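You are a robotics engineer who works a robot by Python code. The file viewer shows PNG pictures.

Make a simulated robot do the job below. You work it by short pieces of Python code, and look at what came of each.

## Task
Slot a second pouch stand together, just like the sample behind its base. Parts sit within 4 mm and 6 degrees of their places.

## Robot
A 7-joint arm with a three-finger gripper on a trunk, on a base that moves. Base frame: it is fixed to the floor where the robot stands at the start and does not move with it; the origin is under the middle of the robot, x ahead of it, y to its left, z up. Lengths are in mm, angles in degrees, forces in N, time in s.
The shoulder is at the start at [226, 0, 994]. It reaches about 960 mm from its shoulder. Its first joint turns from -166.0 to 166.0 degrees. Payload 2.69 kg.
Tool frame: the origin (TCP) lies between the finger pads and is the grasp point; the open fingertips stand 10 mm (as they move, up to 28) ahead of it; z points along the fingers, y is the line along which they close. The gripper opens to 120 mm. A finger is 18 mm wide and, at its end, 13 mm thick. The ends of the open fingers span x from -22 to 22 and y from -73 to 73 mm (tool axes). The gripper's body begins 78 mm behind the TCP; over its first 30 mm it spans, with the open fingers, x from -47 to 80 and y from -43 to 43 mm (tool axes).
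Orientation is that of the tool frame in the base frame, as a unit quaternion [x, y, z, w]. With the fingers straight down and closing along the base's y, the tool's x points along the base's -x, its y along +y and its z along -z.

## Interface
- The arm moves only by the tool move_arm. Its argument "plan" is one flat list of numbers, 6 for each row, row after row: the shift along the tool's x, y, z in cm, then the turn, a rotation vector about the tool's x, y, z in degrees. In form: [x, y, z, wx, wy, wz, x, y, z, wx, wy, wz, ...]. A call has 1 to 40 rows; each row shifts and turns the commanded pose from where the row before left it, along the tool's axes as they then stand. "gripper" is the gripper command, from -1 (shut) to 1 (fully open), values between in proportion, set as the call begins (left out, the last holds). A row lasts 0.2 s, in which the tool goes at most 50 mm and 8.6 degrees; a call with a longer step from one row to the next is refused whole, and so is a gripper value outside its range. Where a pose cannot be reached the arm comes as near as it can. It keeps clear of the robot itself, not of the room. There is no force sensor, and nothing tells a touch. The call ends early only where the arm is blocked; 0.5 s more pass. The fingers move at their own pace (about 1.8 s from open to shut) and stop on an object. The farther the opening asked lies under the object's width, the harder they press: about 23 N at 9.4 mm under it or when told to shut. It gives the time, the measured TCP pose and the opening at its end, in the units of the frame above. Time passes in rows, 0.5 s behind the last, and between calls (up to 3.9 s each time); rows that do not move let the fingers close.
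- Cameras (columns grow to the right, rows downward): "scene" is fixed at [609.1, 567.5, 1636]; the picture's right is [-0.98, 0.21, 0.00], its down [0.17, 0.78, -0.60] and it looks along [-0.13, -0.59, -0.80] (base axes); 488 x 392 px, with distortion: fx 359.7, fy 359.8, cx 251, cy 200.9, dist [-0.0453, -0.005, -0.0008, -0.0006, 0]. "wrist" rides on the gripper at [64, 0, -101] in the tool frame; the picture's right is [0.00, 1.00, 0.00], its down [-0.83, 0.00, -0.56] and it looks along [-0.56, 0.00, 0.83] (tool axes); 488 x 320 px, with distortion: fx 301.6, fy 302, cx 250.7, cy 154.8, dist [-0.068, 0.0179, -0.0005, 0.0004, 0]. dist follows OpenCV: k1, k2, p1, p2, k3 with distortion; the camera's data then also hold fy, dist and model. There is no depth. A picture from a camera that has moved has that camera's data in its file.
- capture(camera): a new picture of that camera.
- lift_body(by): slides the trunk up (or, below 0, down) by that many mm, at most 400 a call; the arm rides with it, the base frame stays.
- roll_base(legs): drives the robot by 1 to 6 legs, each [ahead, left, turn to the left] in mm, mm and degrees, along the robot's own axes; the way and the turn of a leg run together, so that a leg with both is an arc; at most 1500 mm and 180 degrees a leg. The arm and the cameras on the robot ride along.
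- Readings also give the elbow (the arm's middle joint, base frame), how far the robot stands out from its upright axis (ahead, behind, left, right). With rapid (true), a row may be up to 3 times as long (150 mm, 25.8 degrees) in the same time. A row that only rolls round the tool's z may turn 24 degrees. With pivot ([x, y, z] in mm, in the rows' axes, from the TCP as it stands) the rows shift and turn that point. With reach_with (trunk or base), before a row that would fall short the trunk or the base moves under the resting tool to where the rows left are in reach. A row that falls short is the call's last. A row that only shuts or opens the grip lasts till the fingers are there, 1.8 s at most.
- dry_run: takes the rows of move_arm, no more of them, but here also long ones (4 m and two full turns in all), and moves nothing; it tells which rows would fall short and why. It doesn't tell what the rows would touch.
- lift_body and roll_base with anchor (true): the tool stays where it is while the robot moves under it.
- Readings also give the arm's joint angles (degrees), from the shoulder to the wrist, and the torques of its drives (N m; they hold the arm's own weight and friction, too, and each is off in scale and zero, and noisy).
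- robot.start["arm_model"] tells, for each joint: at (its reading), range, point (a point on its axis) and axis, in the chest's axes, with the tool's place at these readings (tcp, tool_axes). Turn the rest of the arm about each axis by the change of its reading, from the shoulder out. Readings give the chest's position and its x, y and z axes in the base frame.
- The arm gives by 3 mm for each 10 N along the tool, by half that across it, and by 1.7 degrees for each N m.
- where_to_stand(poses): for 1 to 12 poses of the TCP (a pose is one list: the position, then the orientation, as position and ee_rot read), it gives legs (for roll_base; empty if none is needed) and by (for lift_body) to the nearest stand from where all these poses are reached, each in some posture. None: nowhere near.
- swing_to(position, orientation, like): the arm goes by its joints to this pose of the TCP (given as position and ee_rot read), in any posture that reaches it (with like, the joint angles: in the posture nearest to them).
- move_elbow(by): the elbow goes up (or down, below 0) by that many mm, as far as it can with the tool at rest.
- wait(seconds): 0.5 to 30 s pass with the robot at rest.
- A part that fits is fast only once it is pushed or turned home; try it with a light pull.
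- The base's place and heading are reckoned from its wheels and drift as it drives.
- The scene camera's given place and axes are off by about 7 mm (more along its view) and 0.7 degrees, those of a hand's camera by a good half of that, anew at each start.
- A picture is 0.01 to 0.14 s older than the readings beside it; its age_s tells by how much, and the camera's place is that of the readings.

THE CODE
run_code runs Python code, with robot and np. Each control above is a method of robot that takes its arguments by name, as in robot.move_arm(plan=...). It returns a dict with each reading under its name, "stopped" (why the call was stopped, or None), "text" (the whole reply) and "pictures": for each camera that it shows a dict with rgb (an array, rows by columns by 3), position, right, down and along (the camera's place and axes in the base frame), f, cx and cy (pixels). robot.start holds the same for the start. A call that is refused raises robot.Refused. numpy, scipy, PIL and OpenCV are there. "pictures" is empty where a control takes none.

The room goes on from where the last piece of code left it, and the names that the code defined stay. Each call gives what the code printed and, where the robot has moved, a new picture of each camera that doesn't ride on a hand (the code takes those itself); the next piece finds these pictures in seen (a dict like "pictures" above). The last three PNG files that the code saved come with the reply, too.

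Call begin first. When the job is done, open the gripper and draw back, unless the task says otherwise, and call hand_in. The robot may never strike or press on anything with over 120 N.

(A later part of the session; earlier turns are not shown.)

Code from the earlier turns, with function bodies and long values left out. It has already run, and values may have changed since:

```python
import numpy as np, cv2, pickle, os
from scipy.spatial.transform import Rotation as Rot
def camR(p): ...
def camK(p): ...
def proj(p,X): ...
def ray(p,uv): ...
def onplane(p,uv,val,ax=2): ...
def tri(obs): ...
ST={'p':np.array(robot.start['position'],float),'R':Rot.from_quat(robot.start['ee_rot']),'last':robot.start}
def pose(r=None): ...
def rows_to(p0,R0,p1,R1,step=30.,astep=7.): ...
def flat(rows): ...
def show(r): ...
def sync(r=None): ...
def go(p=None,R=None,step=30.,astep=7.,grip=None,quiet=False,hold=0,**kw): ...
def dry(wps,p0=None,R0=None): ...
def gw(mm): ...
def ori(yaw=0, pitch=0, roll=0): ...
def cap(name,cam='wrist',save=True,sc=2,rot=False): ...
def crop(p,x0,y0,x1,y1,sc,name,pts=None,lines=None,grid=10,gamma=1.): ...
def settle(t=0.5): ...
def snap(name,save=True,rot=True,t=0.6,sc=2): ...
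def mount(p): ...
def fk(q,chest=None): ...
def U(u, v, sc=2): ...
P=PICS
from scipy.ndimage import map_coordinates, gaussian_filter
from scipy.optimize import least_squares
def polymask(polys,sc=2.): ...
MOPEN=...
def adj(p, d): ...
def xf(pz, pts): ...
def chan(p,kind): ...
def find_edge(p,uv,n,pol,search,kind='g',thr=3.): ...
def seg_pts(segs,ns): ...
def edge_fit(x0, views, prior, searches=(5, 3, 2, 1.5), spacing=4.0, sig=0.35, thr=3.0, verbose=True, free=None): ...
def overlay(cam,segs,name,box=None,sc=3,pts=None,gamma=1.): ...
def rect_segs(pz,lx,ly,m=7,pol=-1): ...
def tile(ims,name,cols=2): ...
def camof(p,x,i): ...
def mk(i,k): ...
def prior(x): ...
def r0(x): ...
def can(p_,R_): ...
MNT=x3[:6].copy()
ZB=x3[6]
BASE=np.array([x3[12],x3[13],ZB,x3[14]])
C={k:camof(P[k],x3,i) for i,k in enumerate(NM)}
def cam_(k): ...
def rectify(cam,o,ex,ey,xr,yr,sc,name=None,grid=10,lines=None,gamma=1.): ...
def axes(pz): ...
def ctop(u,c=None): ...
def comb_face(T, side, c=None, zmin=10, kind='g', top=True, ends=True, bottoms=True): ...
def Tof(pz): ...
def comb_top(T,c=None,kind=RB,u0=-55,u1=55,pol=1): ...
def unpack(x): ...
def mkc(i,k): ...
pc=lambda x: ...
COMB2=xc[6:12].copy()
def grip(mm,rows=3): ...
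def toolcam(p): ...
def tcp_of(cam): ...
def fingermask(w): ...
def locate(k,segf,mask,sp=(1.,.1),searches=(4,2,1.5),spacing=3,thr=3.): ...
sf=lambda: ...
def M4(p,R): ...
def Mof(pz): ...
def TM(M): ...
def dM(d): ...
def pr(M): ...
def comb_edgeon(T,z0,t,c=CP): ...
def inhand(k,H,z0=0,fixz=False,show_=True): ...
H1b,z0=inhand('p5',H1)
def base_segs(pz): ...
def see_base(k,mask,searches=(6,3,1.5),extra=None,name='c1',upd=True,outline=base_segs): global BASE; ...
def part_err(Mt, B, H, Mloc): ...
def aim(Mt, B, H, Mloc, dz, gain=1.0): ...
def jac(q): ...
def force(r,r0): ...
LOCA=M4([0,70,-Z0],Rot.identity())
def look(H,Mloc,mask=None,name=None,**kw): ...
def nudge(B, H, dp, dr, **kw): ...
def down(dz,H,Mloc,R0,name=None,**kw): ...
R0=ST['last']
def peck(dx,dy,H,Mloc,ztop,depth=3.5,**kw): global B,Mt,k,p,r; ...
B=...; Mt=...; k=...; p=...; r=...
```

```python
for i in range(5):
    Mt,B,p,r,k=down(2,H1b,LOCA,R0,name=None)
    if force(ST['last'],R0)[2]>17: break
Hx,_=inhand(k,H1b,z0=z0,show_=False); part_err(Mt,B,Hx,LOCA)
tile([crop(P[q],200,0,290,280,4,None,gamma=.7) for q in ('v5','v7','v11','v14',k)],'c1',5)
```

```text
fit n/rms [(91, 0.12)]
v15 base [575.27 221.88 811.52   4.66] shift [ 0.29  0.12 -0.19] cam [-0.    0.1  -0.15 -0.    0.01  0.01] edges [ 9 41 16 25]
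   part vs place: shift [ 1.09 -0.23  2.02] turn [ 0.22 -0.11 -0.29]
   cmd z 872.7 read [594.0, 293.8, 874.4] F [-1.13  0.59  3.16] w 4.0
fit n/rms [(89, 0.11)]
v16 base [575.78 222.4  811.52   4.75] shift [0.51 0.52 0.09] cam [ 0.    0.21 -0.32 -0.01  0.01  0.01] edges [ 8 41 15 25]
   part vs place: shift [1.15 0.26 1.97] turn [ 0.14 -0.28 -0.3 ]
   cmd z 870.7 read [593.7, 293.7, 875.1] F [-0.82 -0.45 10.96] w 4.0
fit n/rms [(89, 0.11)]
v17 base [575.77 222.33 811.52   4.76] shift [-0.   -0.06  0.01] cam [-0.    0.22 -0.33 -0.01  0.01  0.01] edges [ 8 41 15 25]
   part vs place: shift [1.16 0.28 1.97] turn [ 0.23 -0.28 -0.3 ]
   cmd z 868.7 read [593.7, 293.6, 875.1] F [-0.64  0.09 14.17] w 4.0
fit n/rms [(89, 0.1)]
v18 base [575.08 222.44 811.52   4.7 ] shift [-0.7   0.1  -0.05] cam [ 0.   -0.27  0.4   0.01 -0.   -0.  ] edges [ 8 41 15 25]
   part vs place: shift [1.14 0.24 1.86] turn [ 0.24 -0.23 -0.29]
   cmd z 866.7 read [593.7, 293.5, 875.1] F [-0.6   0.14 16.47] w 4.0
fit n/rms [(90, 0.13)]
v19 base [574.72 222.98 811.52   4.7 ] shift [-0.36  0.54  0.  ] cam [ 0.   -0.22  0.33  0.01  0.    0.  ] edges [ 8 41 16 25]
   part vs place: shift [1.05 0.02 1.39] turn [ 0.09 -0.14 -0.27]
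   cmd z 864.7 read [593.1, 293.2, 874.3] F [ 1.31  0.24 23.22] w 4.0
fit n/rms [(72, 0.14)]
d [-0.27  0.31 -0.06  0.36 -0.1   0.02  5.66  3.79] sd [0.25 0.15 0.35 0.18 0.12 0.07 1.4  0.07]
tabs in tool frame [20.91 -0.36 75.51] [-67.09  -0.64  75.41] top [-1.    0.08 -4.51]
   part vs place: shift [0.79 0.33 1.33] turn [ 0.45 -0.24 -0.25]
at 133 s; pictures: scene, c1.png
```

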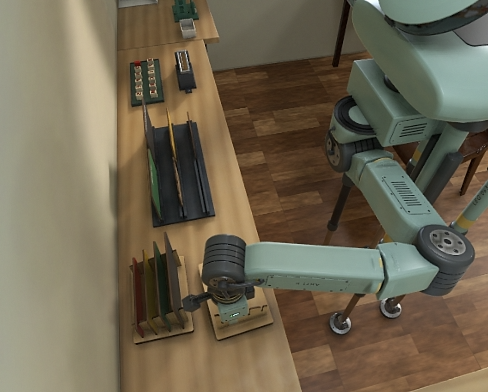

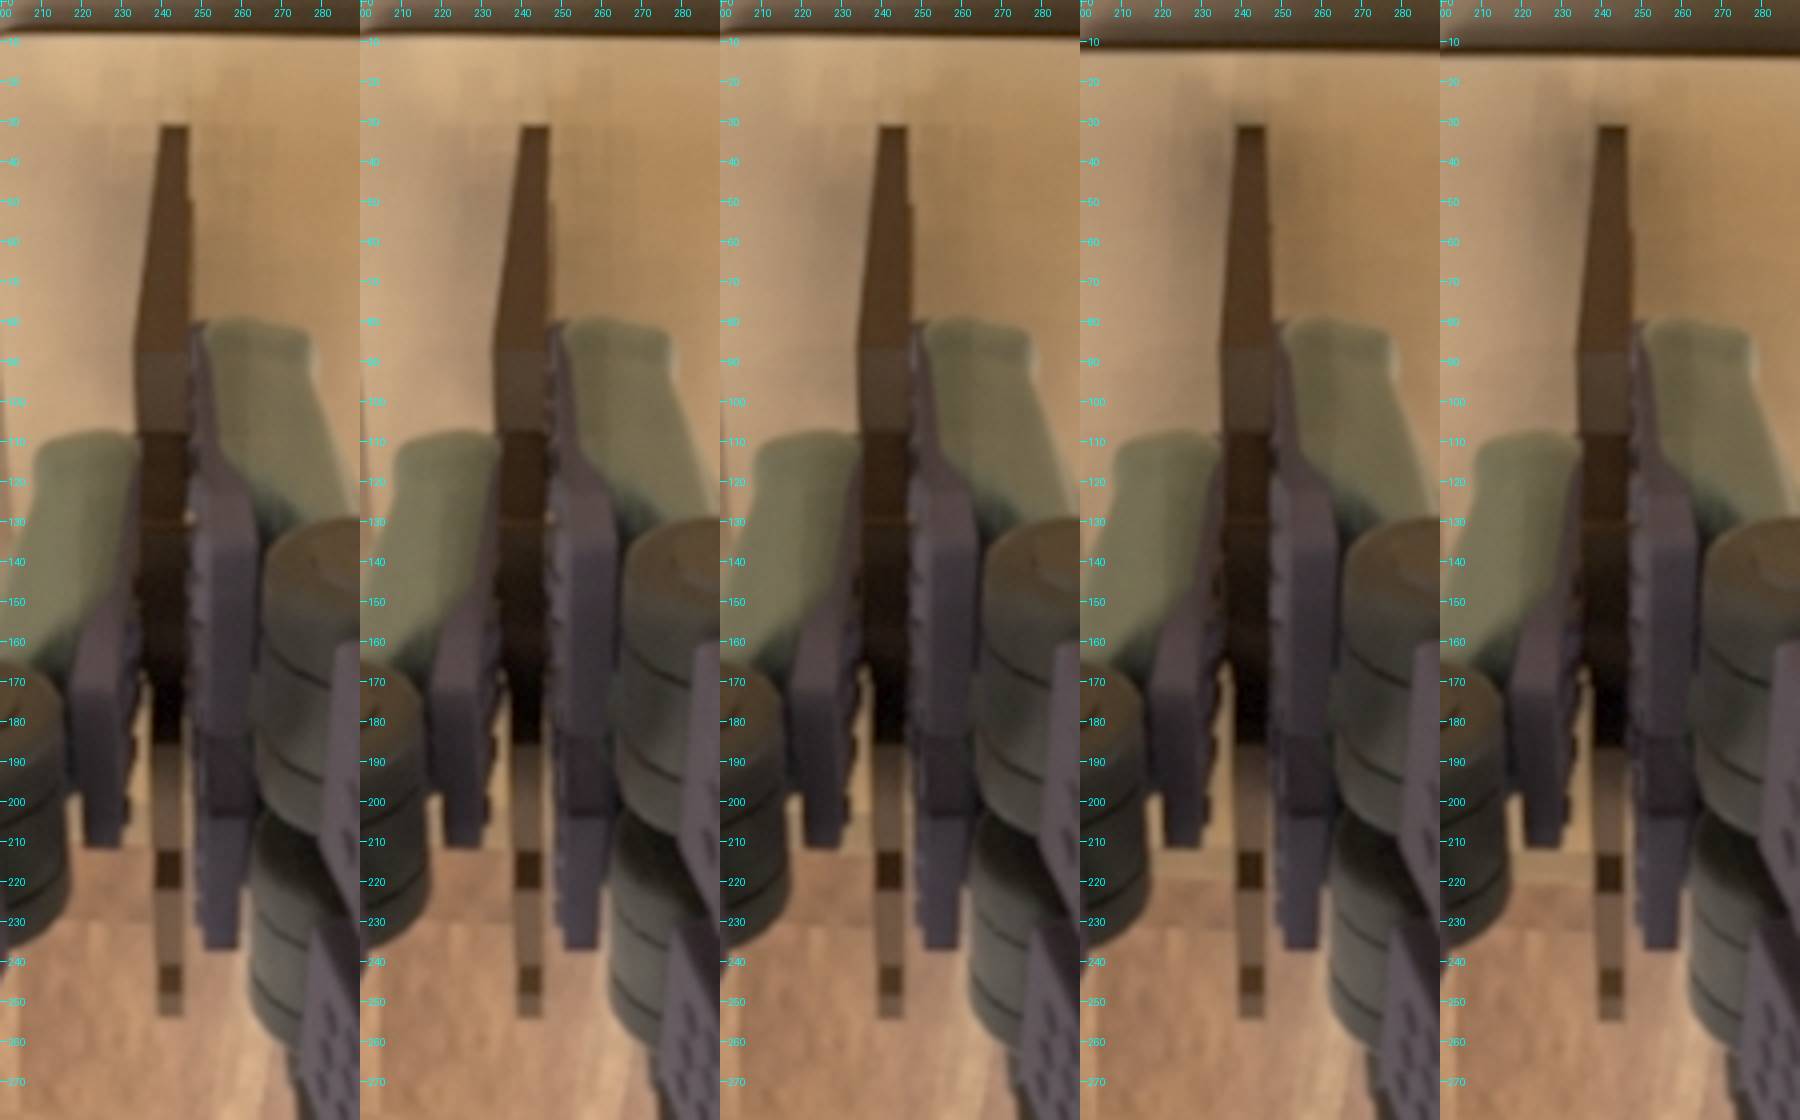

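```python
ks=[k]
for i in range(3):
    Mt,B,p,r,k=down(2,H1b,LOCA,R0,name=None); ks.append(k)
    if force(ST['last'],R0)[2]>34: break
go([ST['p'][0],ST['p'][1],872.5],step=2,quiet=True)
Mt,B,p,r,k=look(H1b,LOCA); ks.append(k); print(force(ST['last'],R0))
Hx,_=inhand(k,H1b,z0=z0,show_=False); part_err(Mt,B,Hx,LOCA)
tile([crop(P[q],215,0,275,280,5,None,gamma=.7) for q in ks],'c1',5)
```

```text
fit n/rms [(89, 0.12)]
v20 base [575.63 222.4  811.52   4.74] shift [ 0.92 -0.58  0.04] cam [-0.   -0.02  0.04  0.01  0.    0.  ] edges [ 8 41 15 25]
   part vs place: shift [ 1.01 -0.08 -0.02] turn [ 0.06 -0.05 -0.26]
   cmd z 862.7 read [592.8, 294.0, 873.6] F [-0.64  0.11 22.91] w 4.0
fit n/rms [(88, 0.12)]
v21 base [575.71 222.31 811.52   4.78] shift [ 0.08 -0.09  0.03] cam [-0.    0.44 -0.65 -0.02  0.02  0.01] edges [ 7 41 16 24]
   part vs place: shift [ 1.13 -0.07 -2.61] turn [ 0.05  0.   -0.26]
   cmd z 860.7 read [593.5, 293.3, 871.1] F [-0.72  0.35 23.11] w 4.0
fit n/rms [(86, 0.11)]
v22 base [575.31 223.56 811.52   4.82] shift [-0.4   1.25  0.04] cam [ 0.   -0.46  0.68  0.02 -0.02 -0.01] edges [ 6 41 15 24]
   part vs place: shift [ 1.3  -0.08 -4.37] turn [ 0.04 -0.04 -0.3 ]
   cmd z 858.7 read [594.7, 294.6, 868.4] F [-0.57  0.5  23.16] w 4.0
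fit n/rms [(91, 0.12)]
v23 base [575.82 222.48 811.52   4.4 ] shift [ 0.51 -1.08 -0.42] cam [-0.01 -0.19  0.28  0.   -0.01 -0.01] edges [ 9 41 16 25]
   part vs place: shift [0.79 0.09 1.54] turn [-0.18  0.24 -0.06]
[0.04 0.05 0.81]
fit n/rms [(62, 0.19)]
d [-0.37  0.45  0.09  0.57 -0.02 -0.   11.83  3.76] sd [0.36 0.19 0.4  0.23 0.15 0.07 2.   0.08]
tabs in tool frame [20.8  -0.52 75.42] [-67.2   -0.83  75.2 ] top [-1.01  0.2  -4.63]
   part vs place: shift [0.43 0.55 1.63] turn [ 0.39  0.22 -0.06]
at 139 s; pictures: scene, c1.png
```

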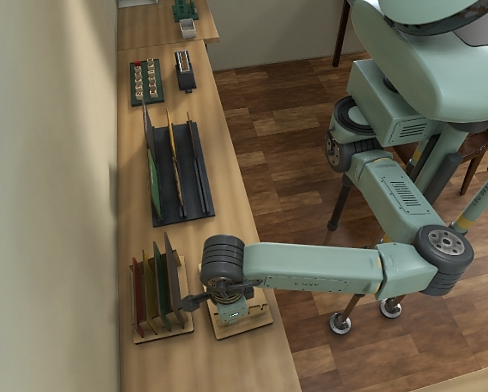

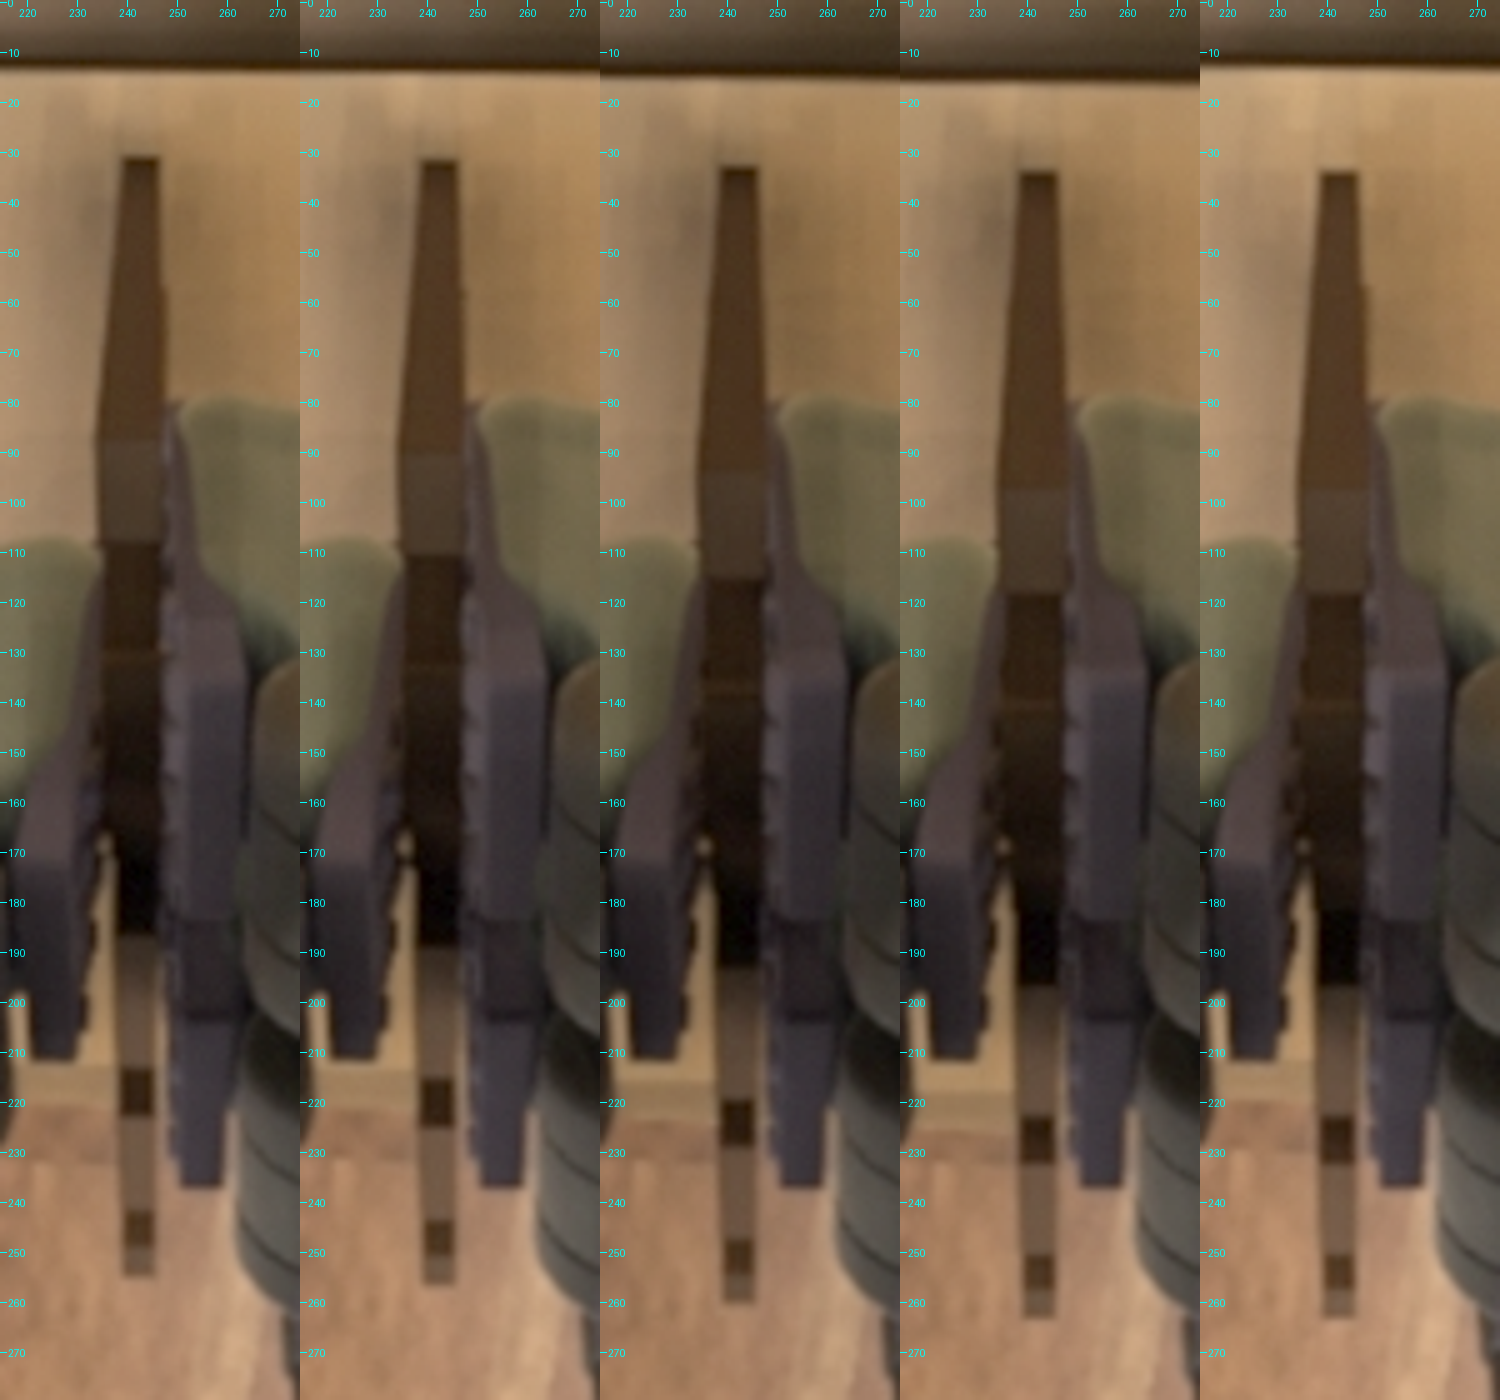

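```python
H1c=M4([0,0,-6.3],Rot.identity())@H1b
for i in range(4):
    Mt,B,p,r,k=down(3,H1c,LOCA,R0,name=None)
    if force(ST['last'],R0)[2]>10: break
go(ST['p']+[0,0,3],step=2,quiet=True)
grip(24,4)
go(ST['p']+[0,0,80],step=15)
```

```text
fit n/rms [(88, 0.12)]
v24 base [575.37 221.4  811.52   4.63] shift [-0.45 -1.08  0.23] cam [-0.01 -0.69  1.02  0.03 -0.02 -0.01] edges [ 7 41 15 25]
   part vs place: shift [0.63 0.58 4.22] turn [-0.07  0.3  -0.14]
   cmd z 869.5 read [593.0, 294.4, 870.7] F [ 0.41 -0.02  0.35] w 4.0
fit n/rms [(84, 0.12)]
v25 base [575.01 222.32 811.52   4.64] shift [-0.37  0.93  0.01] cam [ 0.   -0.07  0.1   0.   -0.   -0.  ] edges [ 6 39 15 24]
   part vs place: shift [1.04 0.44 2.29] turn [-0.03  0.2  -0.13]
   cmd z 866.5 read [593.9, 294.2, 868.4] F [-0.49  0.11  2.74] w 4.0
fit n/rms [(84, 0.13)]
v26 base [575.8  221.09 811.52   4.64] shift [ 0.8  -1.24 -0.  ] cam [-0.    0.12 -0.17 -0.    0.01  0.01] edges [ 6 39 15 24]
   part vs place: shift [1.   0.41 1.93] turn [-0.01  0.14 -0.11]
   cmd z 863.5 read [593.8, 294.1, 868.3] F [-0.23  0.09  8.45] w 4.0
fit n/rms [(84, 0.14)]
v27 base [575.86 221.12 811.52   4.65] shift [0.06 0.03 0.02] cam [ 0.    0.14 -0.21 -0.    0.01  0.01] edges [ 6 39 15 24]
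   part vs place: shift [1.03 0.21 1.88] turn [ 0.04  0.15 -0.12]
   cmd z 860.5 read [593.8, 293.9, 868.2] F [-0.8   0.26 19.  ] w 4.0
t 145.7 pos [593.7 293.6 864.5] err [ 1.71 -1.98  1.  ] rot err [ 0.11  0.04 -0.42] w 23.9 stop None
   q [-93.6, 100.5, 81.6, 107.5, 77.4, 94.6, -19.9] tq [-0.31, 15.94, -13.28, -1.52, 0.0, -0.03, 0.03] elb [237.7, 356.1, 1061.7]
t 147.3 pos [594.5 292.1 944.9] err [ 2.51 -3.48  1.4 ] rot err [ 0.11 -0.08 -0.42] w 23.9 stop None
   q [-92.5, 106.4, 74.9, 102.2, 70.5, 100.6, -18.3] tq [0.15, 15.63, -12.53, -2.42, 0.03, 0.03, 0.07] elb [246.4, 345.8, 1101.7]
at 147 s; pictures: scene
```

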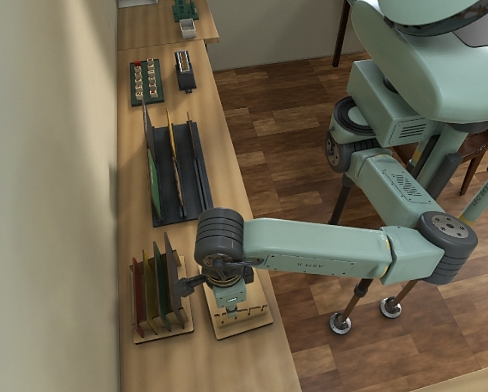

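```python
go([580,250,960],ori(94.6))
grip(120,6)
go([580,215,900],ori(94.6)); snap('k1')
R_=Rot.from_euler('x',25,degrees=True)*ori(94.6)
if can([580,215,865],R_): go([580,215,865],R_); snap('k2')
```

```text
t 150.4 pos [583.6 248.4 961.2] err [ 3.6 -1.6  1.2] rot err [ 0.41 -0.06 -0.3 ] w 23.9 stop None
   q [-92.4, 106.5, 70.8, 108.5, 68.2, 102.2, 64.4] tq [-0.3, 14.56, -12.19, -2.58, -0.03, 0.08, -0.01] elb [246.4, 343.9, 1111.1]
t 153.3 pos [583.6 248.5 961.3] err [ 3.6 -1.5  1.3] rot err [ 0.32  0.17 -0.3 ] w 119.4 stop None
   q [-92.4, 106.4, 70.8, 108.4, 68.0, 102.2, 64.5] tq [-0.28, 14.76, -12.21, -2.41, 0.0, 0.03, 0.03] elb [244.1, 343.0, 1108.5]
t 154.4 pos [581.9 211.6 902.3] err [ 1.9 -3.4  2.3] rot err [ 0.32  0.17 -0.3 ] w 119.4 stop None
   q [-91.4, 103.0, 75.7, 116.8, 72.0, 96.6, 57.5] tq [-0.32, 13.57, -12.62, -2.37, -0.07, 0.03, 0.07] elb [254.0, 350.1, 1085.7]
t 156.2 pos [580.3 213.9 867.5] err [ 0.3 -1.1  2.5] rot err [ 0.18 -0.26 -0.18] w 119.4 stop None
   q [-84.6, 112.5, 85.9, 127.6, 88.2, 96.4, 42.9] tq [-0.43, 13.35, -11.57, -2.55, 0.43, 0.31, 0.03] elb [295.1, 329.8, 1130.0]
at 157 s; pictures: scene, k1.png, k2.png
```

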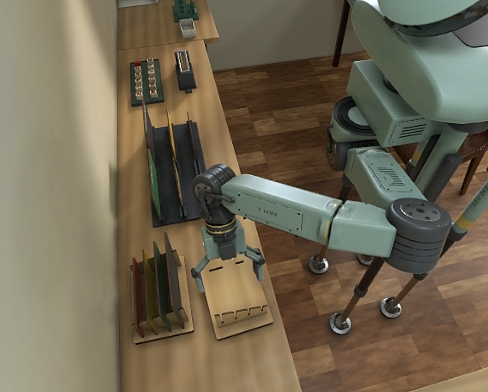

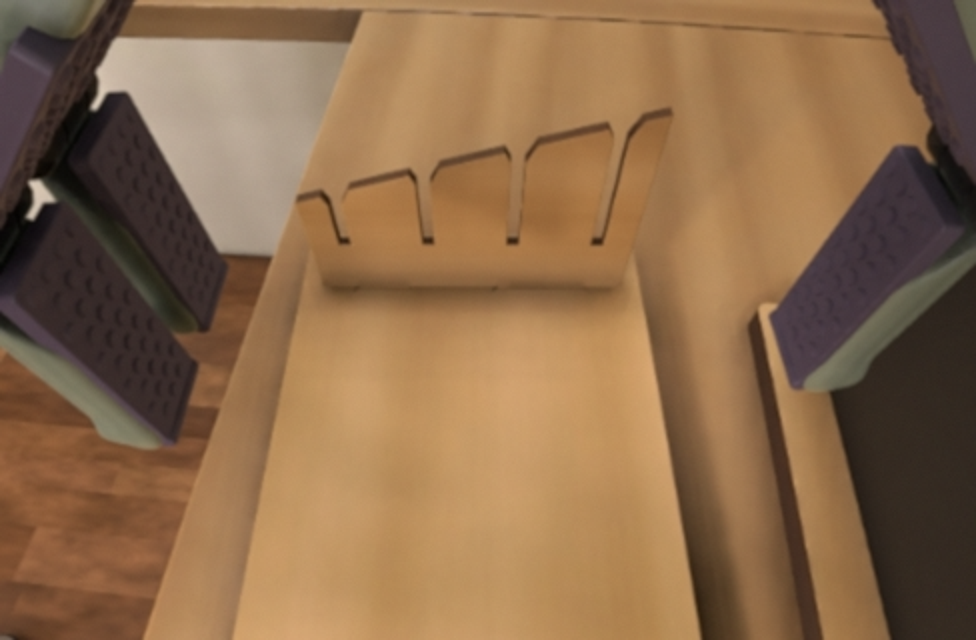

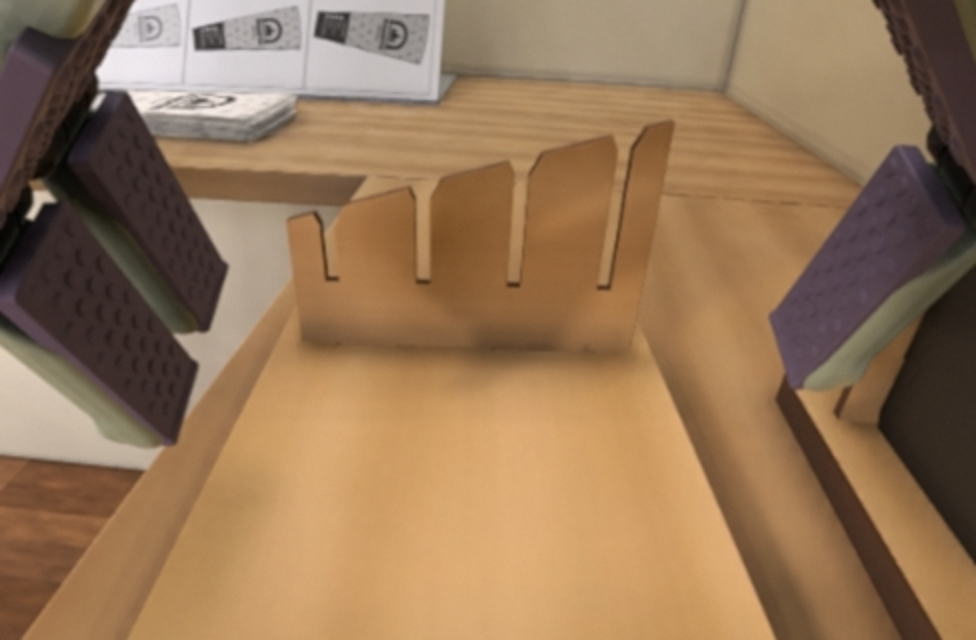

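```python
Mt,B1=see_base('k1',MOPEN,name=None,outline=lambda pz:[base_segs(pz)[i] for i in (0,1,3)]+[base_segs(pz)[2]][:0],upd=False)
go([580,215,900],ori(94.6)); go([580,150,930],ori(94.6)); snap('k3',save=False)
# joint fit: base + comb in k1,k2,k3
ks=['k1','k2','k3']
def mkk(i,k):
    def f(x):
        pz=np.array([x[0],x[1],ZB,x[2]]); cam=adj(P[k],MNT+x[9+6*i:15+6*i]); M=Mof(pz)@LOCA@dM(x[3:9]); T=TM(M); s=base_segs(pz)
        a,b=s[1][0],s[1][1]; s[1]=(a,a+(b-a)*.8,-1); a,b=s[3][0],s[3][1]; s[3]=(a+(b-a)*.2,b,-1)
        cf=comb_face(T,-1); cf=[(a,b,pl,kd) for a,b,pl,kd in cf]
        tops=cf[-5:]; bots=[cf[2+3*j+2] for j in range(4)]; sides=[cf[2+3*0],cf[2+3*3+1]]
        ends=[(a,b,0,kd) for a,b,pl,kd in cf[:2]]
        return cam,[s[0],s[1],s[3]]+tops+bots+ends
    return f
vw=[(P[k],mkk(i,k),MOPEN) for i,k in enumerate(ks)]
xk=np.r_[BASE[0],BASE[1],BASE[3],0,0,1.9,0,0,0,np.zeros(18)]
xk,sd,data,rs=edge_fit(xk,vw,lambda x:np.r_[(x[9:].reshape(-1,6)/[.6,.6,.6,.06,.06,.06]).ravel(),x[3:5]/[2,.3],x[6:9]/1],searches=(4,2,1.5),spacing=2,thr=1.5)
print(xk[:9],sd[:9])
Mc=Mof([xk[0],xk[1],ZB,xk[2]])@LOCA@dM(xk[3:9])
ims=[]
for i in (0,1):
    cam=vw[i][1](xk)[0]; o_,ex,ey,ez=axes([xk[0],xk[1],ZB,xk[2]])
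    ims.append(rectify(cam,o_+ey*68,ex,ez,(-70,70),(-10,90),7,gamma=1.3))
ims.append(rectify(cam_('r5'),(747,194.4-72,ZB),(-1,0,0),(0,0,1),(-70,70),(-10,90),7))
ims.append(rectify(C['b6'],(747,194.4-72,ZB),(-1,0,0),(0,0,1),(-70,70),(-10,90),7))
tile(ims,'c1',2)
```

```text
fit n/rms [(94, 0.11)]
k1 base [576.26 221.14 811.52   4.66] shift [0.4  0.02 0.01] cam [ 0.    0.1  -0.14  0.01  0.    0.  ] edges [ 0 47 47]
t 157.9 pos [582.7 214.8 903.5] err [ 2.7 -0.2  3.5] rot err [ 0.25 -0.23 -0.23] w 119.4 stop None
   q [-91.8, 104.3, 75.8, 116.4, 71.1, 95.8, 58.3] tq [-0.23, 13.86, -12.4, -2.19, -0.06, 0.05, 0.05] elb [251.2, 351.0, 1087.8]
t 158.8 pos [580.3 147.1 930.4] err [ 0.3 -2.9  0.4] rot err [ 0.33 -0.15 -0.14] w 119.4 stop None
   q [-87.0, 108.2, 71.7, 119.9, 65.3, 96.0, 48.4] tq [-0.59, 12.42, -11.62, -3.05, -0.06, -0.03, 0.08] elb [278.5, 334.4, 1114.4]
fit n/rms [(187, 0.22), (166, 0.2), (288, 0.17)]
[575.57 222.37   4.62   0.54  -0.05   1.11  -0.19  -0.15  -0.21] [0.37 0.38 0.05 0.1  0.2  0.16 0.26 0.16 0.23]
at 159 s; pictures: scene, c1.png
```

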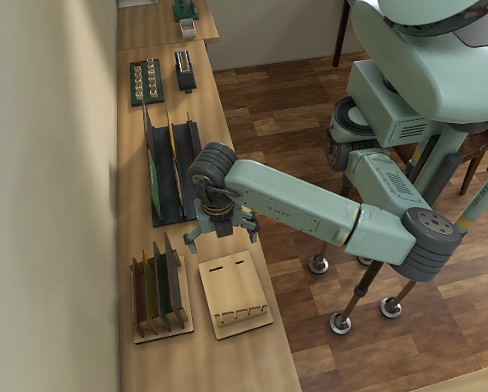

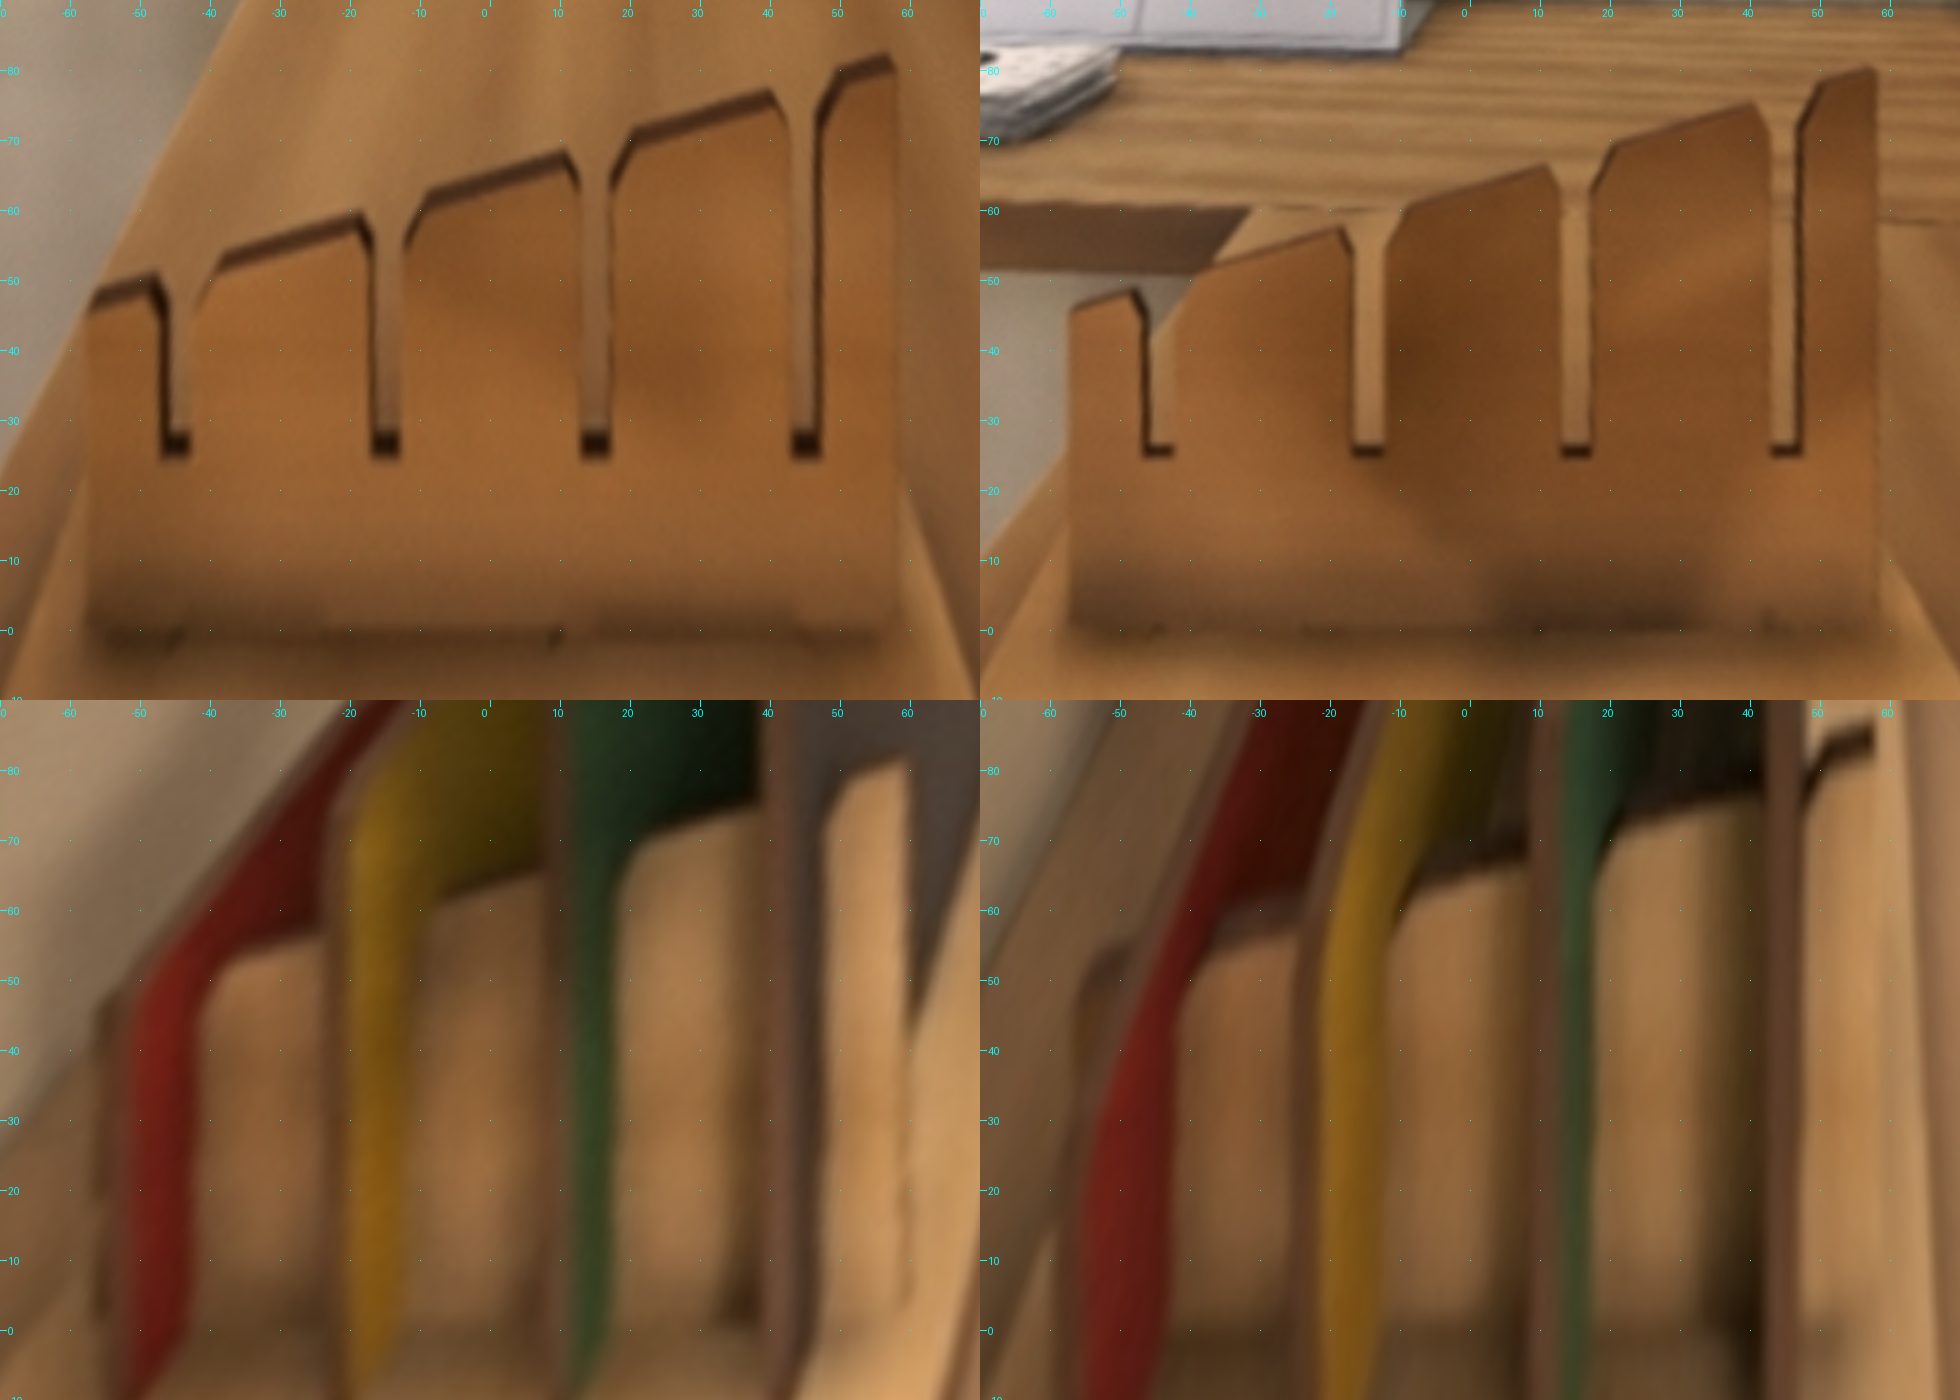

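```python
BASE=np.array([xk[0],xk[1],ZB,xk[2]]); Z0=3.4; LOCA=M4([0,70,-Z0],Rot.identity()); LOCB=M4([0,-70,-Z0],Rot.identity())
go([580,100,1010],ori(90),grip=gw(30))
go([640,-126.6,1010],ori(90))
go([665.8,-126.6,975],ori(89.9)); snap('q0',rot=False)
sf2=lambda: comb_top(Tof(COMB2))
p_,R_,e=locate('q0',sf2,fingermask(30))
print(tri([(cam_('r2'),U(630,86)),(cam_('r1'),U(280,84))]), tri([(cam_('r2'),U(319,85)),(cam_('r5'),U(768,217)),(cam_('r6'),U(834,103))]))
```

```text
t 160.7 pos [ 581.9   97.8 1011.7] err [ 1.9 -2.2  1.7] rot err [ 0.08 -0.08 -0.49] w 35.5 stop None
   q [-80.8, 113.5, 62.9, 114.8, 56.8, 102.4, 47.0] tq [-0.58, 11.92, -10.48, -3.57, 0.0, -0.01, 0.07] elb [306.7, 316.3, 1148.7]
t 162.7 pos [ 642.2 -126.2 1009.3] err [ 2.2  0.4 -0.7] rot err [ 0.41  0.08 -0.32] w 29.5 stop None
   q [-41.4, 115.2, 70.5, 103.2, 60.4, 101.7, 21.1] tq [-0.61, 13.56, -11.72, -3.09, 0.08, -0.06, 0.08] elb [486.8, 185.9, 1155.5]
t 163.6 pos [ 665.8 -127.7  975.4] err [ 0.  -1.1  0.4] rot err [ 0.16  0.16 -0.22] w 29.5 stop None
   q [-39.8, 112.5, 74.8, 101.9, 64.5, 99.2, 23.1] tq [-0.78, 15.2, -12.55, -2.67, 0.07, -0.06, 0.02] elb [500.6, 183.8, 1139.9]
fit n/rms [(44, 0.53)]
q0 corr [ 1.2  -0.2   0.17  0.01 -0.    0.04] TCP [ 666.02 -127.7   974.82] vs cmd [ 0.22 -1.1  -0.18] [ 0.08  0.03 -0.18]
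(array([ 737.28, -195.57,  912.52]), [0.49616461261700245, 0.4973994770899338]) (array([728.45, -20.06, 916.86]), [0.7524566923397157, 0.9434174342962801, 0.5452718966431251])
at 164 s; pictures: scene, q0.png
```

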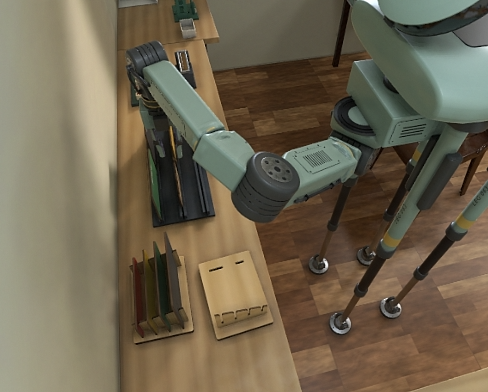

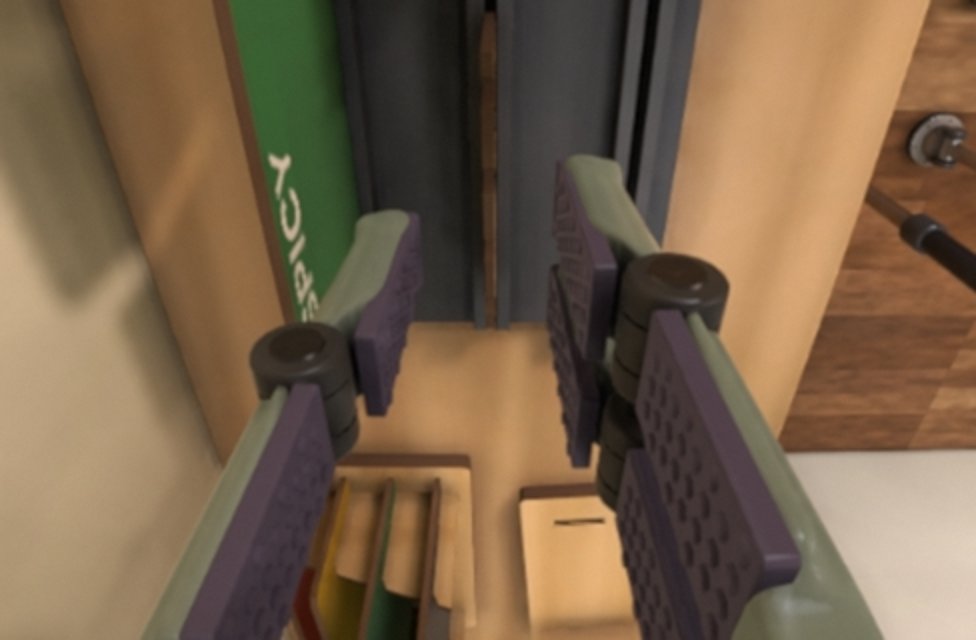

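```python
go([665.6,-126.4,920],step=15,quiet=True)
go([665.6,-126.4,882],step=10); snap('q1',save=False)
p_,R_,e=locate('q1',sf2,fingermask(30))
if abs(p_[0]-665.8)>0.6: go(ST['p']+[665.8-p_[0],0,0])
grip(8,3); grip(0,5); snap('q2',save=False)
go(ST['p']+[0,0,25],step=5,quiet=True)
go(ST['p']+[0,0,100],step=20); snap('q3',save=False)
tile([crop(P[k],200,0,290,280,4,None,gamma=.8) for k in ('p1','q1','q2','q3','p4')],'c1',5)
```

```text
t 166.6 pos [ 665.1 -129.   882.6] err [-0.5 -2.6  0.6] rot err [ 0.16 -0.   -0.22] w 29.5 stop None
   q [-40.6, 106.4, 82.6, 109.2, 72.2, 91.5, 20.4] tq [-0.48, 14.77, -12.59, -2.05, 0.07, -0.06, -0.01] elb [509.4, 197.5, 1099.0]
fit n/rms [(24, 0.66)]
q1 corr [-0.13 -0.18  0.14  0.   -0.03  0.03] TCP [ 665.4  -127.43  882.59] vs cmd [-0.2  -1.03  0.59] [ 0.12 -0.09 -0.2 ]
t 168.3 pos [ 665.1 -128.9  882.6] err [-0.5 -2.5  0.6] rot err [ 0.16 -0.   -0.22] w 7.6 stop None
   q [-40.6, 106.3, 82.6, 109.2, 72.2, 91.5, 20.4] tq [-0.28, 15.12, -12.89, -2.16, 0.0, 0.0, 0.04] elb [511.3, 196.9, 1102.5]
t 169.9 pos [ 665.3 -128.9  882.6] err [-0.3 -2.5  0.6] rot err [-0.   -0.16 -0.06] w 3.9 stop None
   q [-40.7, 106.4, 82.6, 109.3, 72.2, 91.5, 20.3] tq [-0.14, 15.08, -13.05, -1.91, -0.15, 0.06, 0.07] elb [511.3, 196.9, 1102.5]
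t 173.2 pos [ 664.8 -128.4 1008. ] err [-0.8 -2.   1. ] rot err [ 0.08 -0.08 -0.22] w 3.9 stop None
   q [-39.3, 114.8, 72.5, 98.8, 62.3, 101.9, 24.1] tq [0.07, 14.63, -11.52, -3.06, 0.0, 0.02, 0.05] elb [498.4, 177.9, 1153.2]
at 174 s; pictures: scene, c1.png
```

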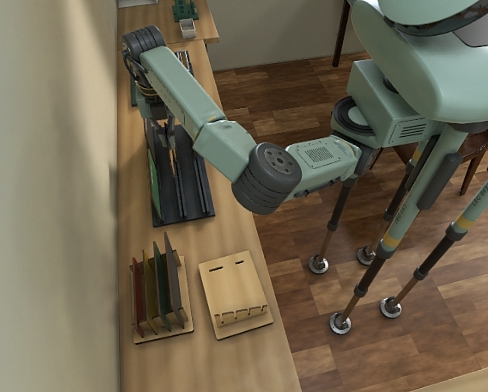

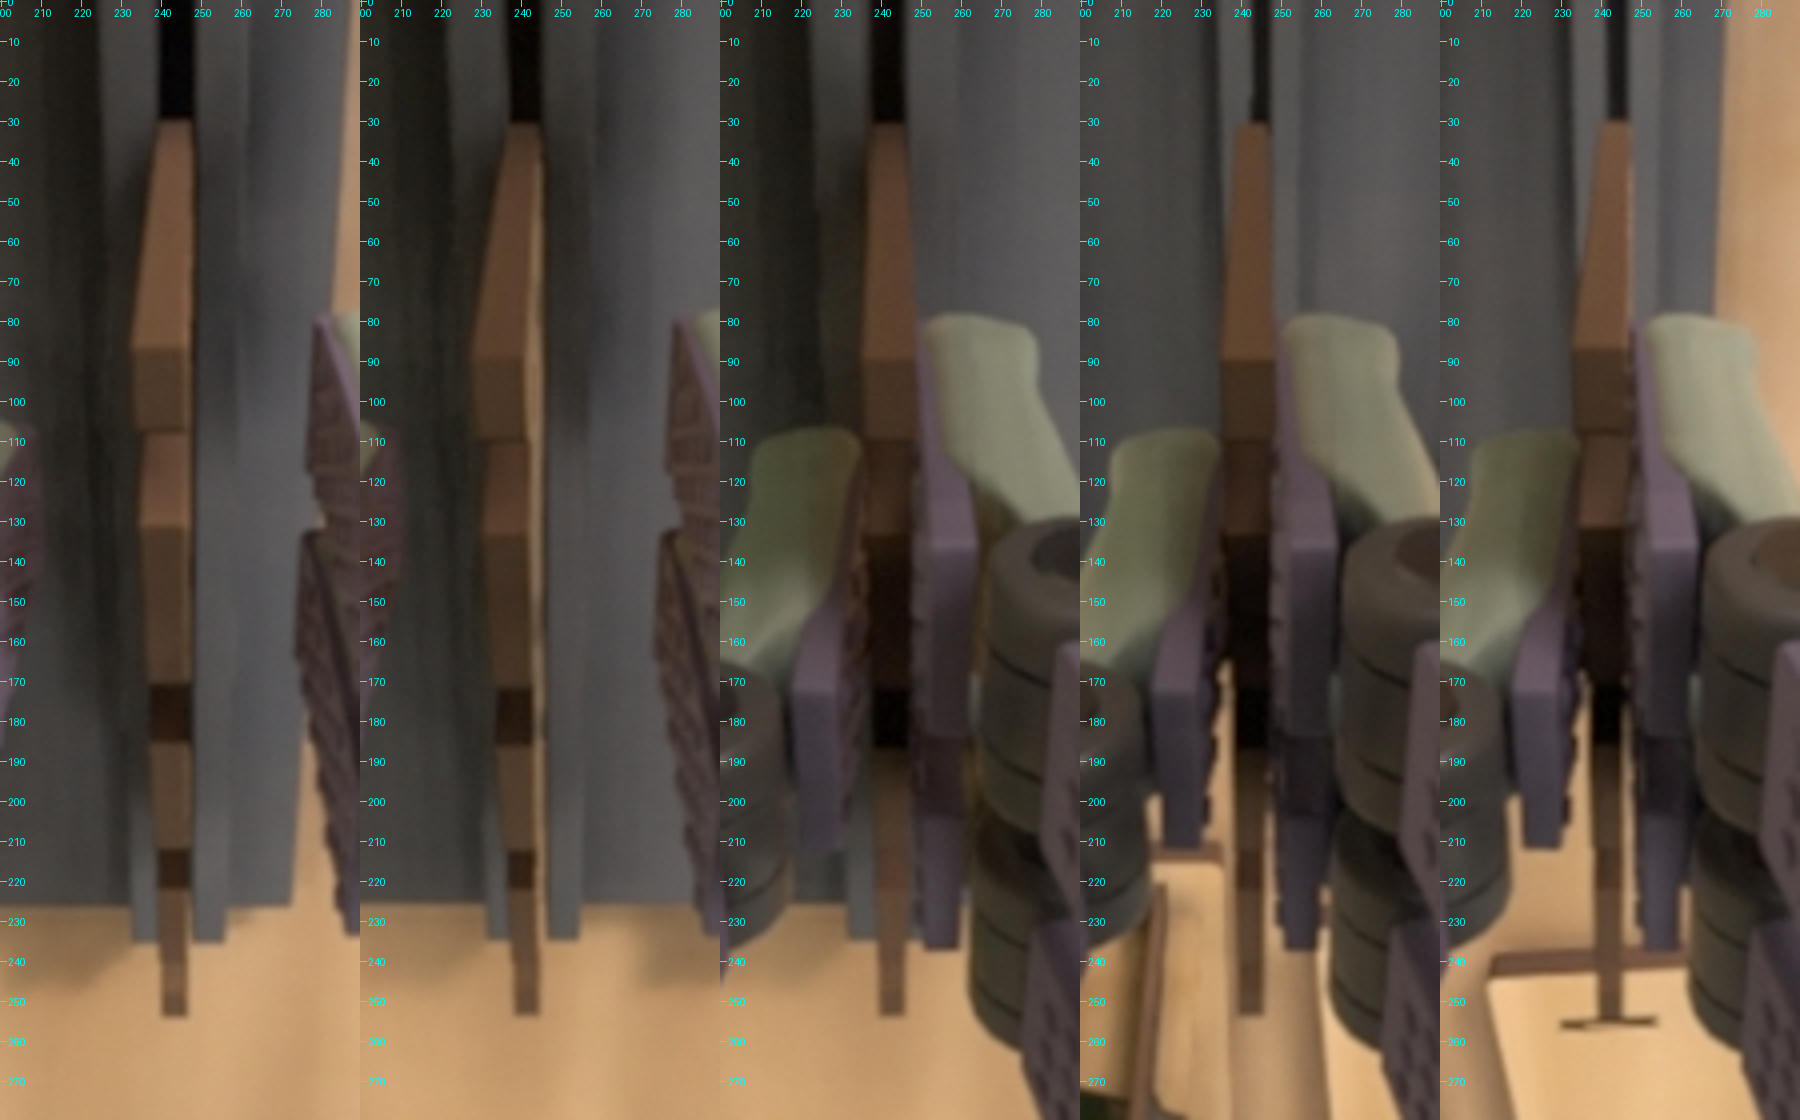

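```python
go([580,-60,1020],ori(45),step=25,quiet=True)
go([540,100,1010],ori(0),step=25,quiet=True)
go([440,250,1000],ori(0,0,15),step=25)
settle(); s=cap('sc3',cam='scene',save=False); snap('q4',save=False)
def rows_of(k,guess,cols=(239,244),kind='g'):
    I=chan(P[k],kind)[:,cols[0]:cols[1]+1].mean(1); g=np.abs(gaussian_filter(I,.7,order=1)); out=[]
    for v in guess:
        i=int(round(v))-2; j=i+np.argmax(g[i:i+5]); a,b,c=g[j-1:j+2]; out.append(j+.5*(a-c)/(a-2*b+c))
    return np.array(out)
g1=[30,87,108,131,170.5,185.5,212,222,240,249,254]
r1=rows_of('p1',g1,(241,244)); r2=rows_of('q1',np.array(g1)+[1,2,2,2,1,0,0,0,0,0,0],(238,240)); print(r1,r2,r2-r1,sep='\n')
print(rows_of('p4',g1,(240,244))-r1); print(rows_of('q3',r2,(240,244))-r2)
H1t=H1b@dM([-.5,0,-.8,0,0,0]); tc=toolcam(P['p1'])
from scipy.optimize import brentq
F3=[np.array([58,0,brentq(lambda z:proj(tc,TM(H1t)((58,0,z)))[0,1]-r1[0],-20,30)])]
for v in r1[1:]:
    u=brentq(lambda u:proj(tc,TM(H1t)((u,0,ctop(u))))[0,1]-v,-80,80); F3.append(np.array([u,0,ctop(u)]))
print(np.array(F3).T)
sol=least_squares(lambda d:np.r_[(proj(tc,[TM(H1t@dM([d[0],0,d[1],0,d[2],0]))(q) for q in F3])[:,1]-r2)/.2,d[2]/.3],[0,0,0.]); d=sol.x; print(d,sol.fun*.2)
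H2=H1t@dM([d[0],0,d[1],0,d[2],0])
def inhand_lat(k,H,name=None):
    tc=toolcam(P[k]); f=lambda x:(tc,comb_edgeon(TM(H@dM([0,x[0],0,x[1],0,x[2]])),Z0,x[3])[:6])
    x,sd,data,rs=edge_fit([0,0,0,3.75],[(P[k],f,None)],lambda x:np.r_[x[:3],(x[3]-3.75)/.3],searches=(3,2,1.5),spacing=2,thr=1.5,verbose=False)
    Hn=H@dM([0,x[0],0,x[1],0,x[2]]); print('   in hand',x,'tabs y',TM(Hn)((44,0,-8))[1].round(2),TM(Hn)((-44,0,-8))[1].round(2),'rms',np.sqrt(np.mean(rs[0]**2)).round(2))
    return Hn
for kk in ('p5','v5','v7','v9','v11','v12','v13','v14'):
    Hx=inhand_lat(kk,H1t); print(kk,end=''); part_err(M4(*tcp_of(C[kk])),P[kk]['base'],Hx,M4([0,70,-Z0],Rot.identity())) if kk in C else None
Mw=M4(*pose())@H2
rectify(s,Mw[:3,3],Mw[:3,0],Mw[:3,2],(-90,90),(-40,110),4,'c1')
```

```text
t 179.7 pos [ 439.3  249.6 1003.4] err [-0.7 -0.4  3.4] rot err [-0.07  0.03 -0.23] w 3.9 stop None
   q [-113.2, 108.1, 53.8, 129.3, 66.2, 110.1, 157.6] tq [-0.57, 11.7, -9.72, -3.7, 0.34, 0.09, -0.01] elb [119.0, 321.2, 1122.7]
[ 29.78  86.35 108.18 131.07 170.36 185.23 211.77 221.84 240.34 247.69 253.87]
[ 30.39  88.82 110.65 132.99 171.51 186.02 212.06 221.88 240.19 250.41 253.52]
[ 0.61  2.48  2.47  1.92  1.15  0.79  0.29  0.04 -0.16  2.73 -0.36]
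[ 0.07  0.03  0.54  0.11 -0.15  0.67 -0.33  0.05  0.93 -0.21  1.78]
[-0.07  0.52 -1.78  0.12 -0.08  0.98 -0.04  0.19 -0.22 -0.9   0.04]
[[ 58.    58.17  50.5   41.2   21.1   11.63  -8.9  -18.28 -38.56 -47.97 -56.64]
 [  0.     0.     0.     0.     0.     0.     0.     0.     0.     0.     0.  ]
 [  2.71  83.34  81.05  78.28  72.29  69.47  63.35  60.55  54.51  51.7   49.12]]
[-0.39 -0.08 -0.18] [ 0.26 -0.1  -0.37 -0.11  0.16  0.33  0.49  0.61  0.57 -2.4   0.6  -0.12]
   in hand [0.04 0.01 0.   3.78] tabs y -0.01 -0.32 rms 0.07
p5   in hand [ 0.08  0.06 -0.02  3.74] tabs y -0.05 -0.39 rms 0.27
v5   part vs place: shift [-0.48  0.07 11.  ] turn [ 0.   -0.16 -0.17]
   in hand [-0.04 -0.17 -0.03  3.71] tabs y 0.11 -0.24 rms 0.13
v7   part vs place: shift [-0.38 -0.04 10.39] turn [ 0.03 -0.21 -0.19]
   in hand [ 0.27  0.28 -0.04  3.74] tabs y -0.25 -0.61 rms 0.12
v9   part vs place: shift [-0.09  0.94 10.34] turn [ 0.4  -0.22 -0.21]
   in hand [ 0.29  0.31 -0.02  3.74] tabs y -0.28 -0.63 rms 0.25
v11   part vs place: shift [-0.56  0.2   8.68] turn [ 0.53 -0.26 -0.2 ]
   in hand [ 0.29  0.31 -0.02  3.75] tabs y -0.28 -0.63 rms 0.22
v12   part vs place: shift [-0.06  0.26  8.12] turn [ 0.49 -0.27 -0.24]
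   in hand [0.54 0.68 0.05 3.77] tabs y -0.65 -0.87 rms 0.12
v13   part vs place: shift [0.06 0.36 2.24] turn [ 0.75 -0.11 -0.27]
   in hand [0.5  0.64 0.06 3.8 ] tabs y -0.61 -0.82 rms 0.1
v14   part vs place: shift [0.13 0.33 0.36] turn [ 0.78 -0.14 -0.28]
at 181 s; pictures: scene, c1.png
```

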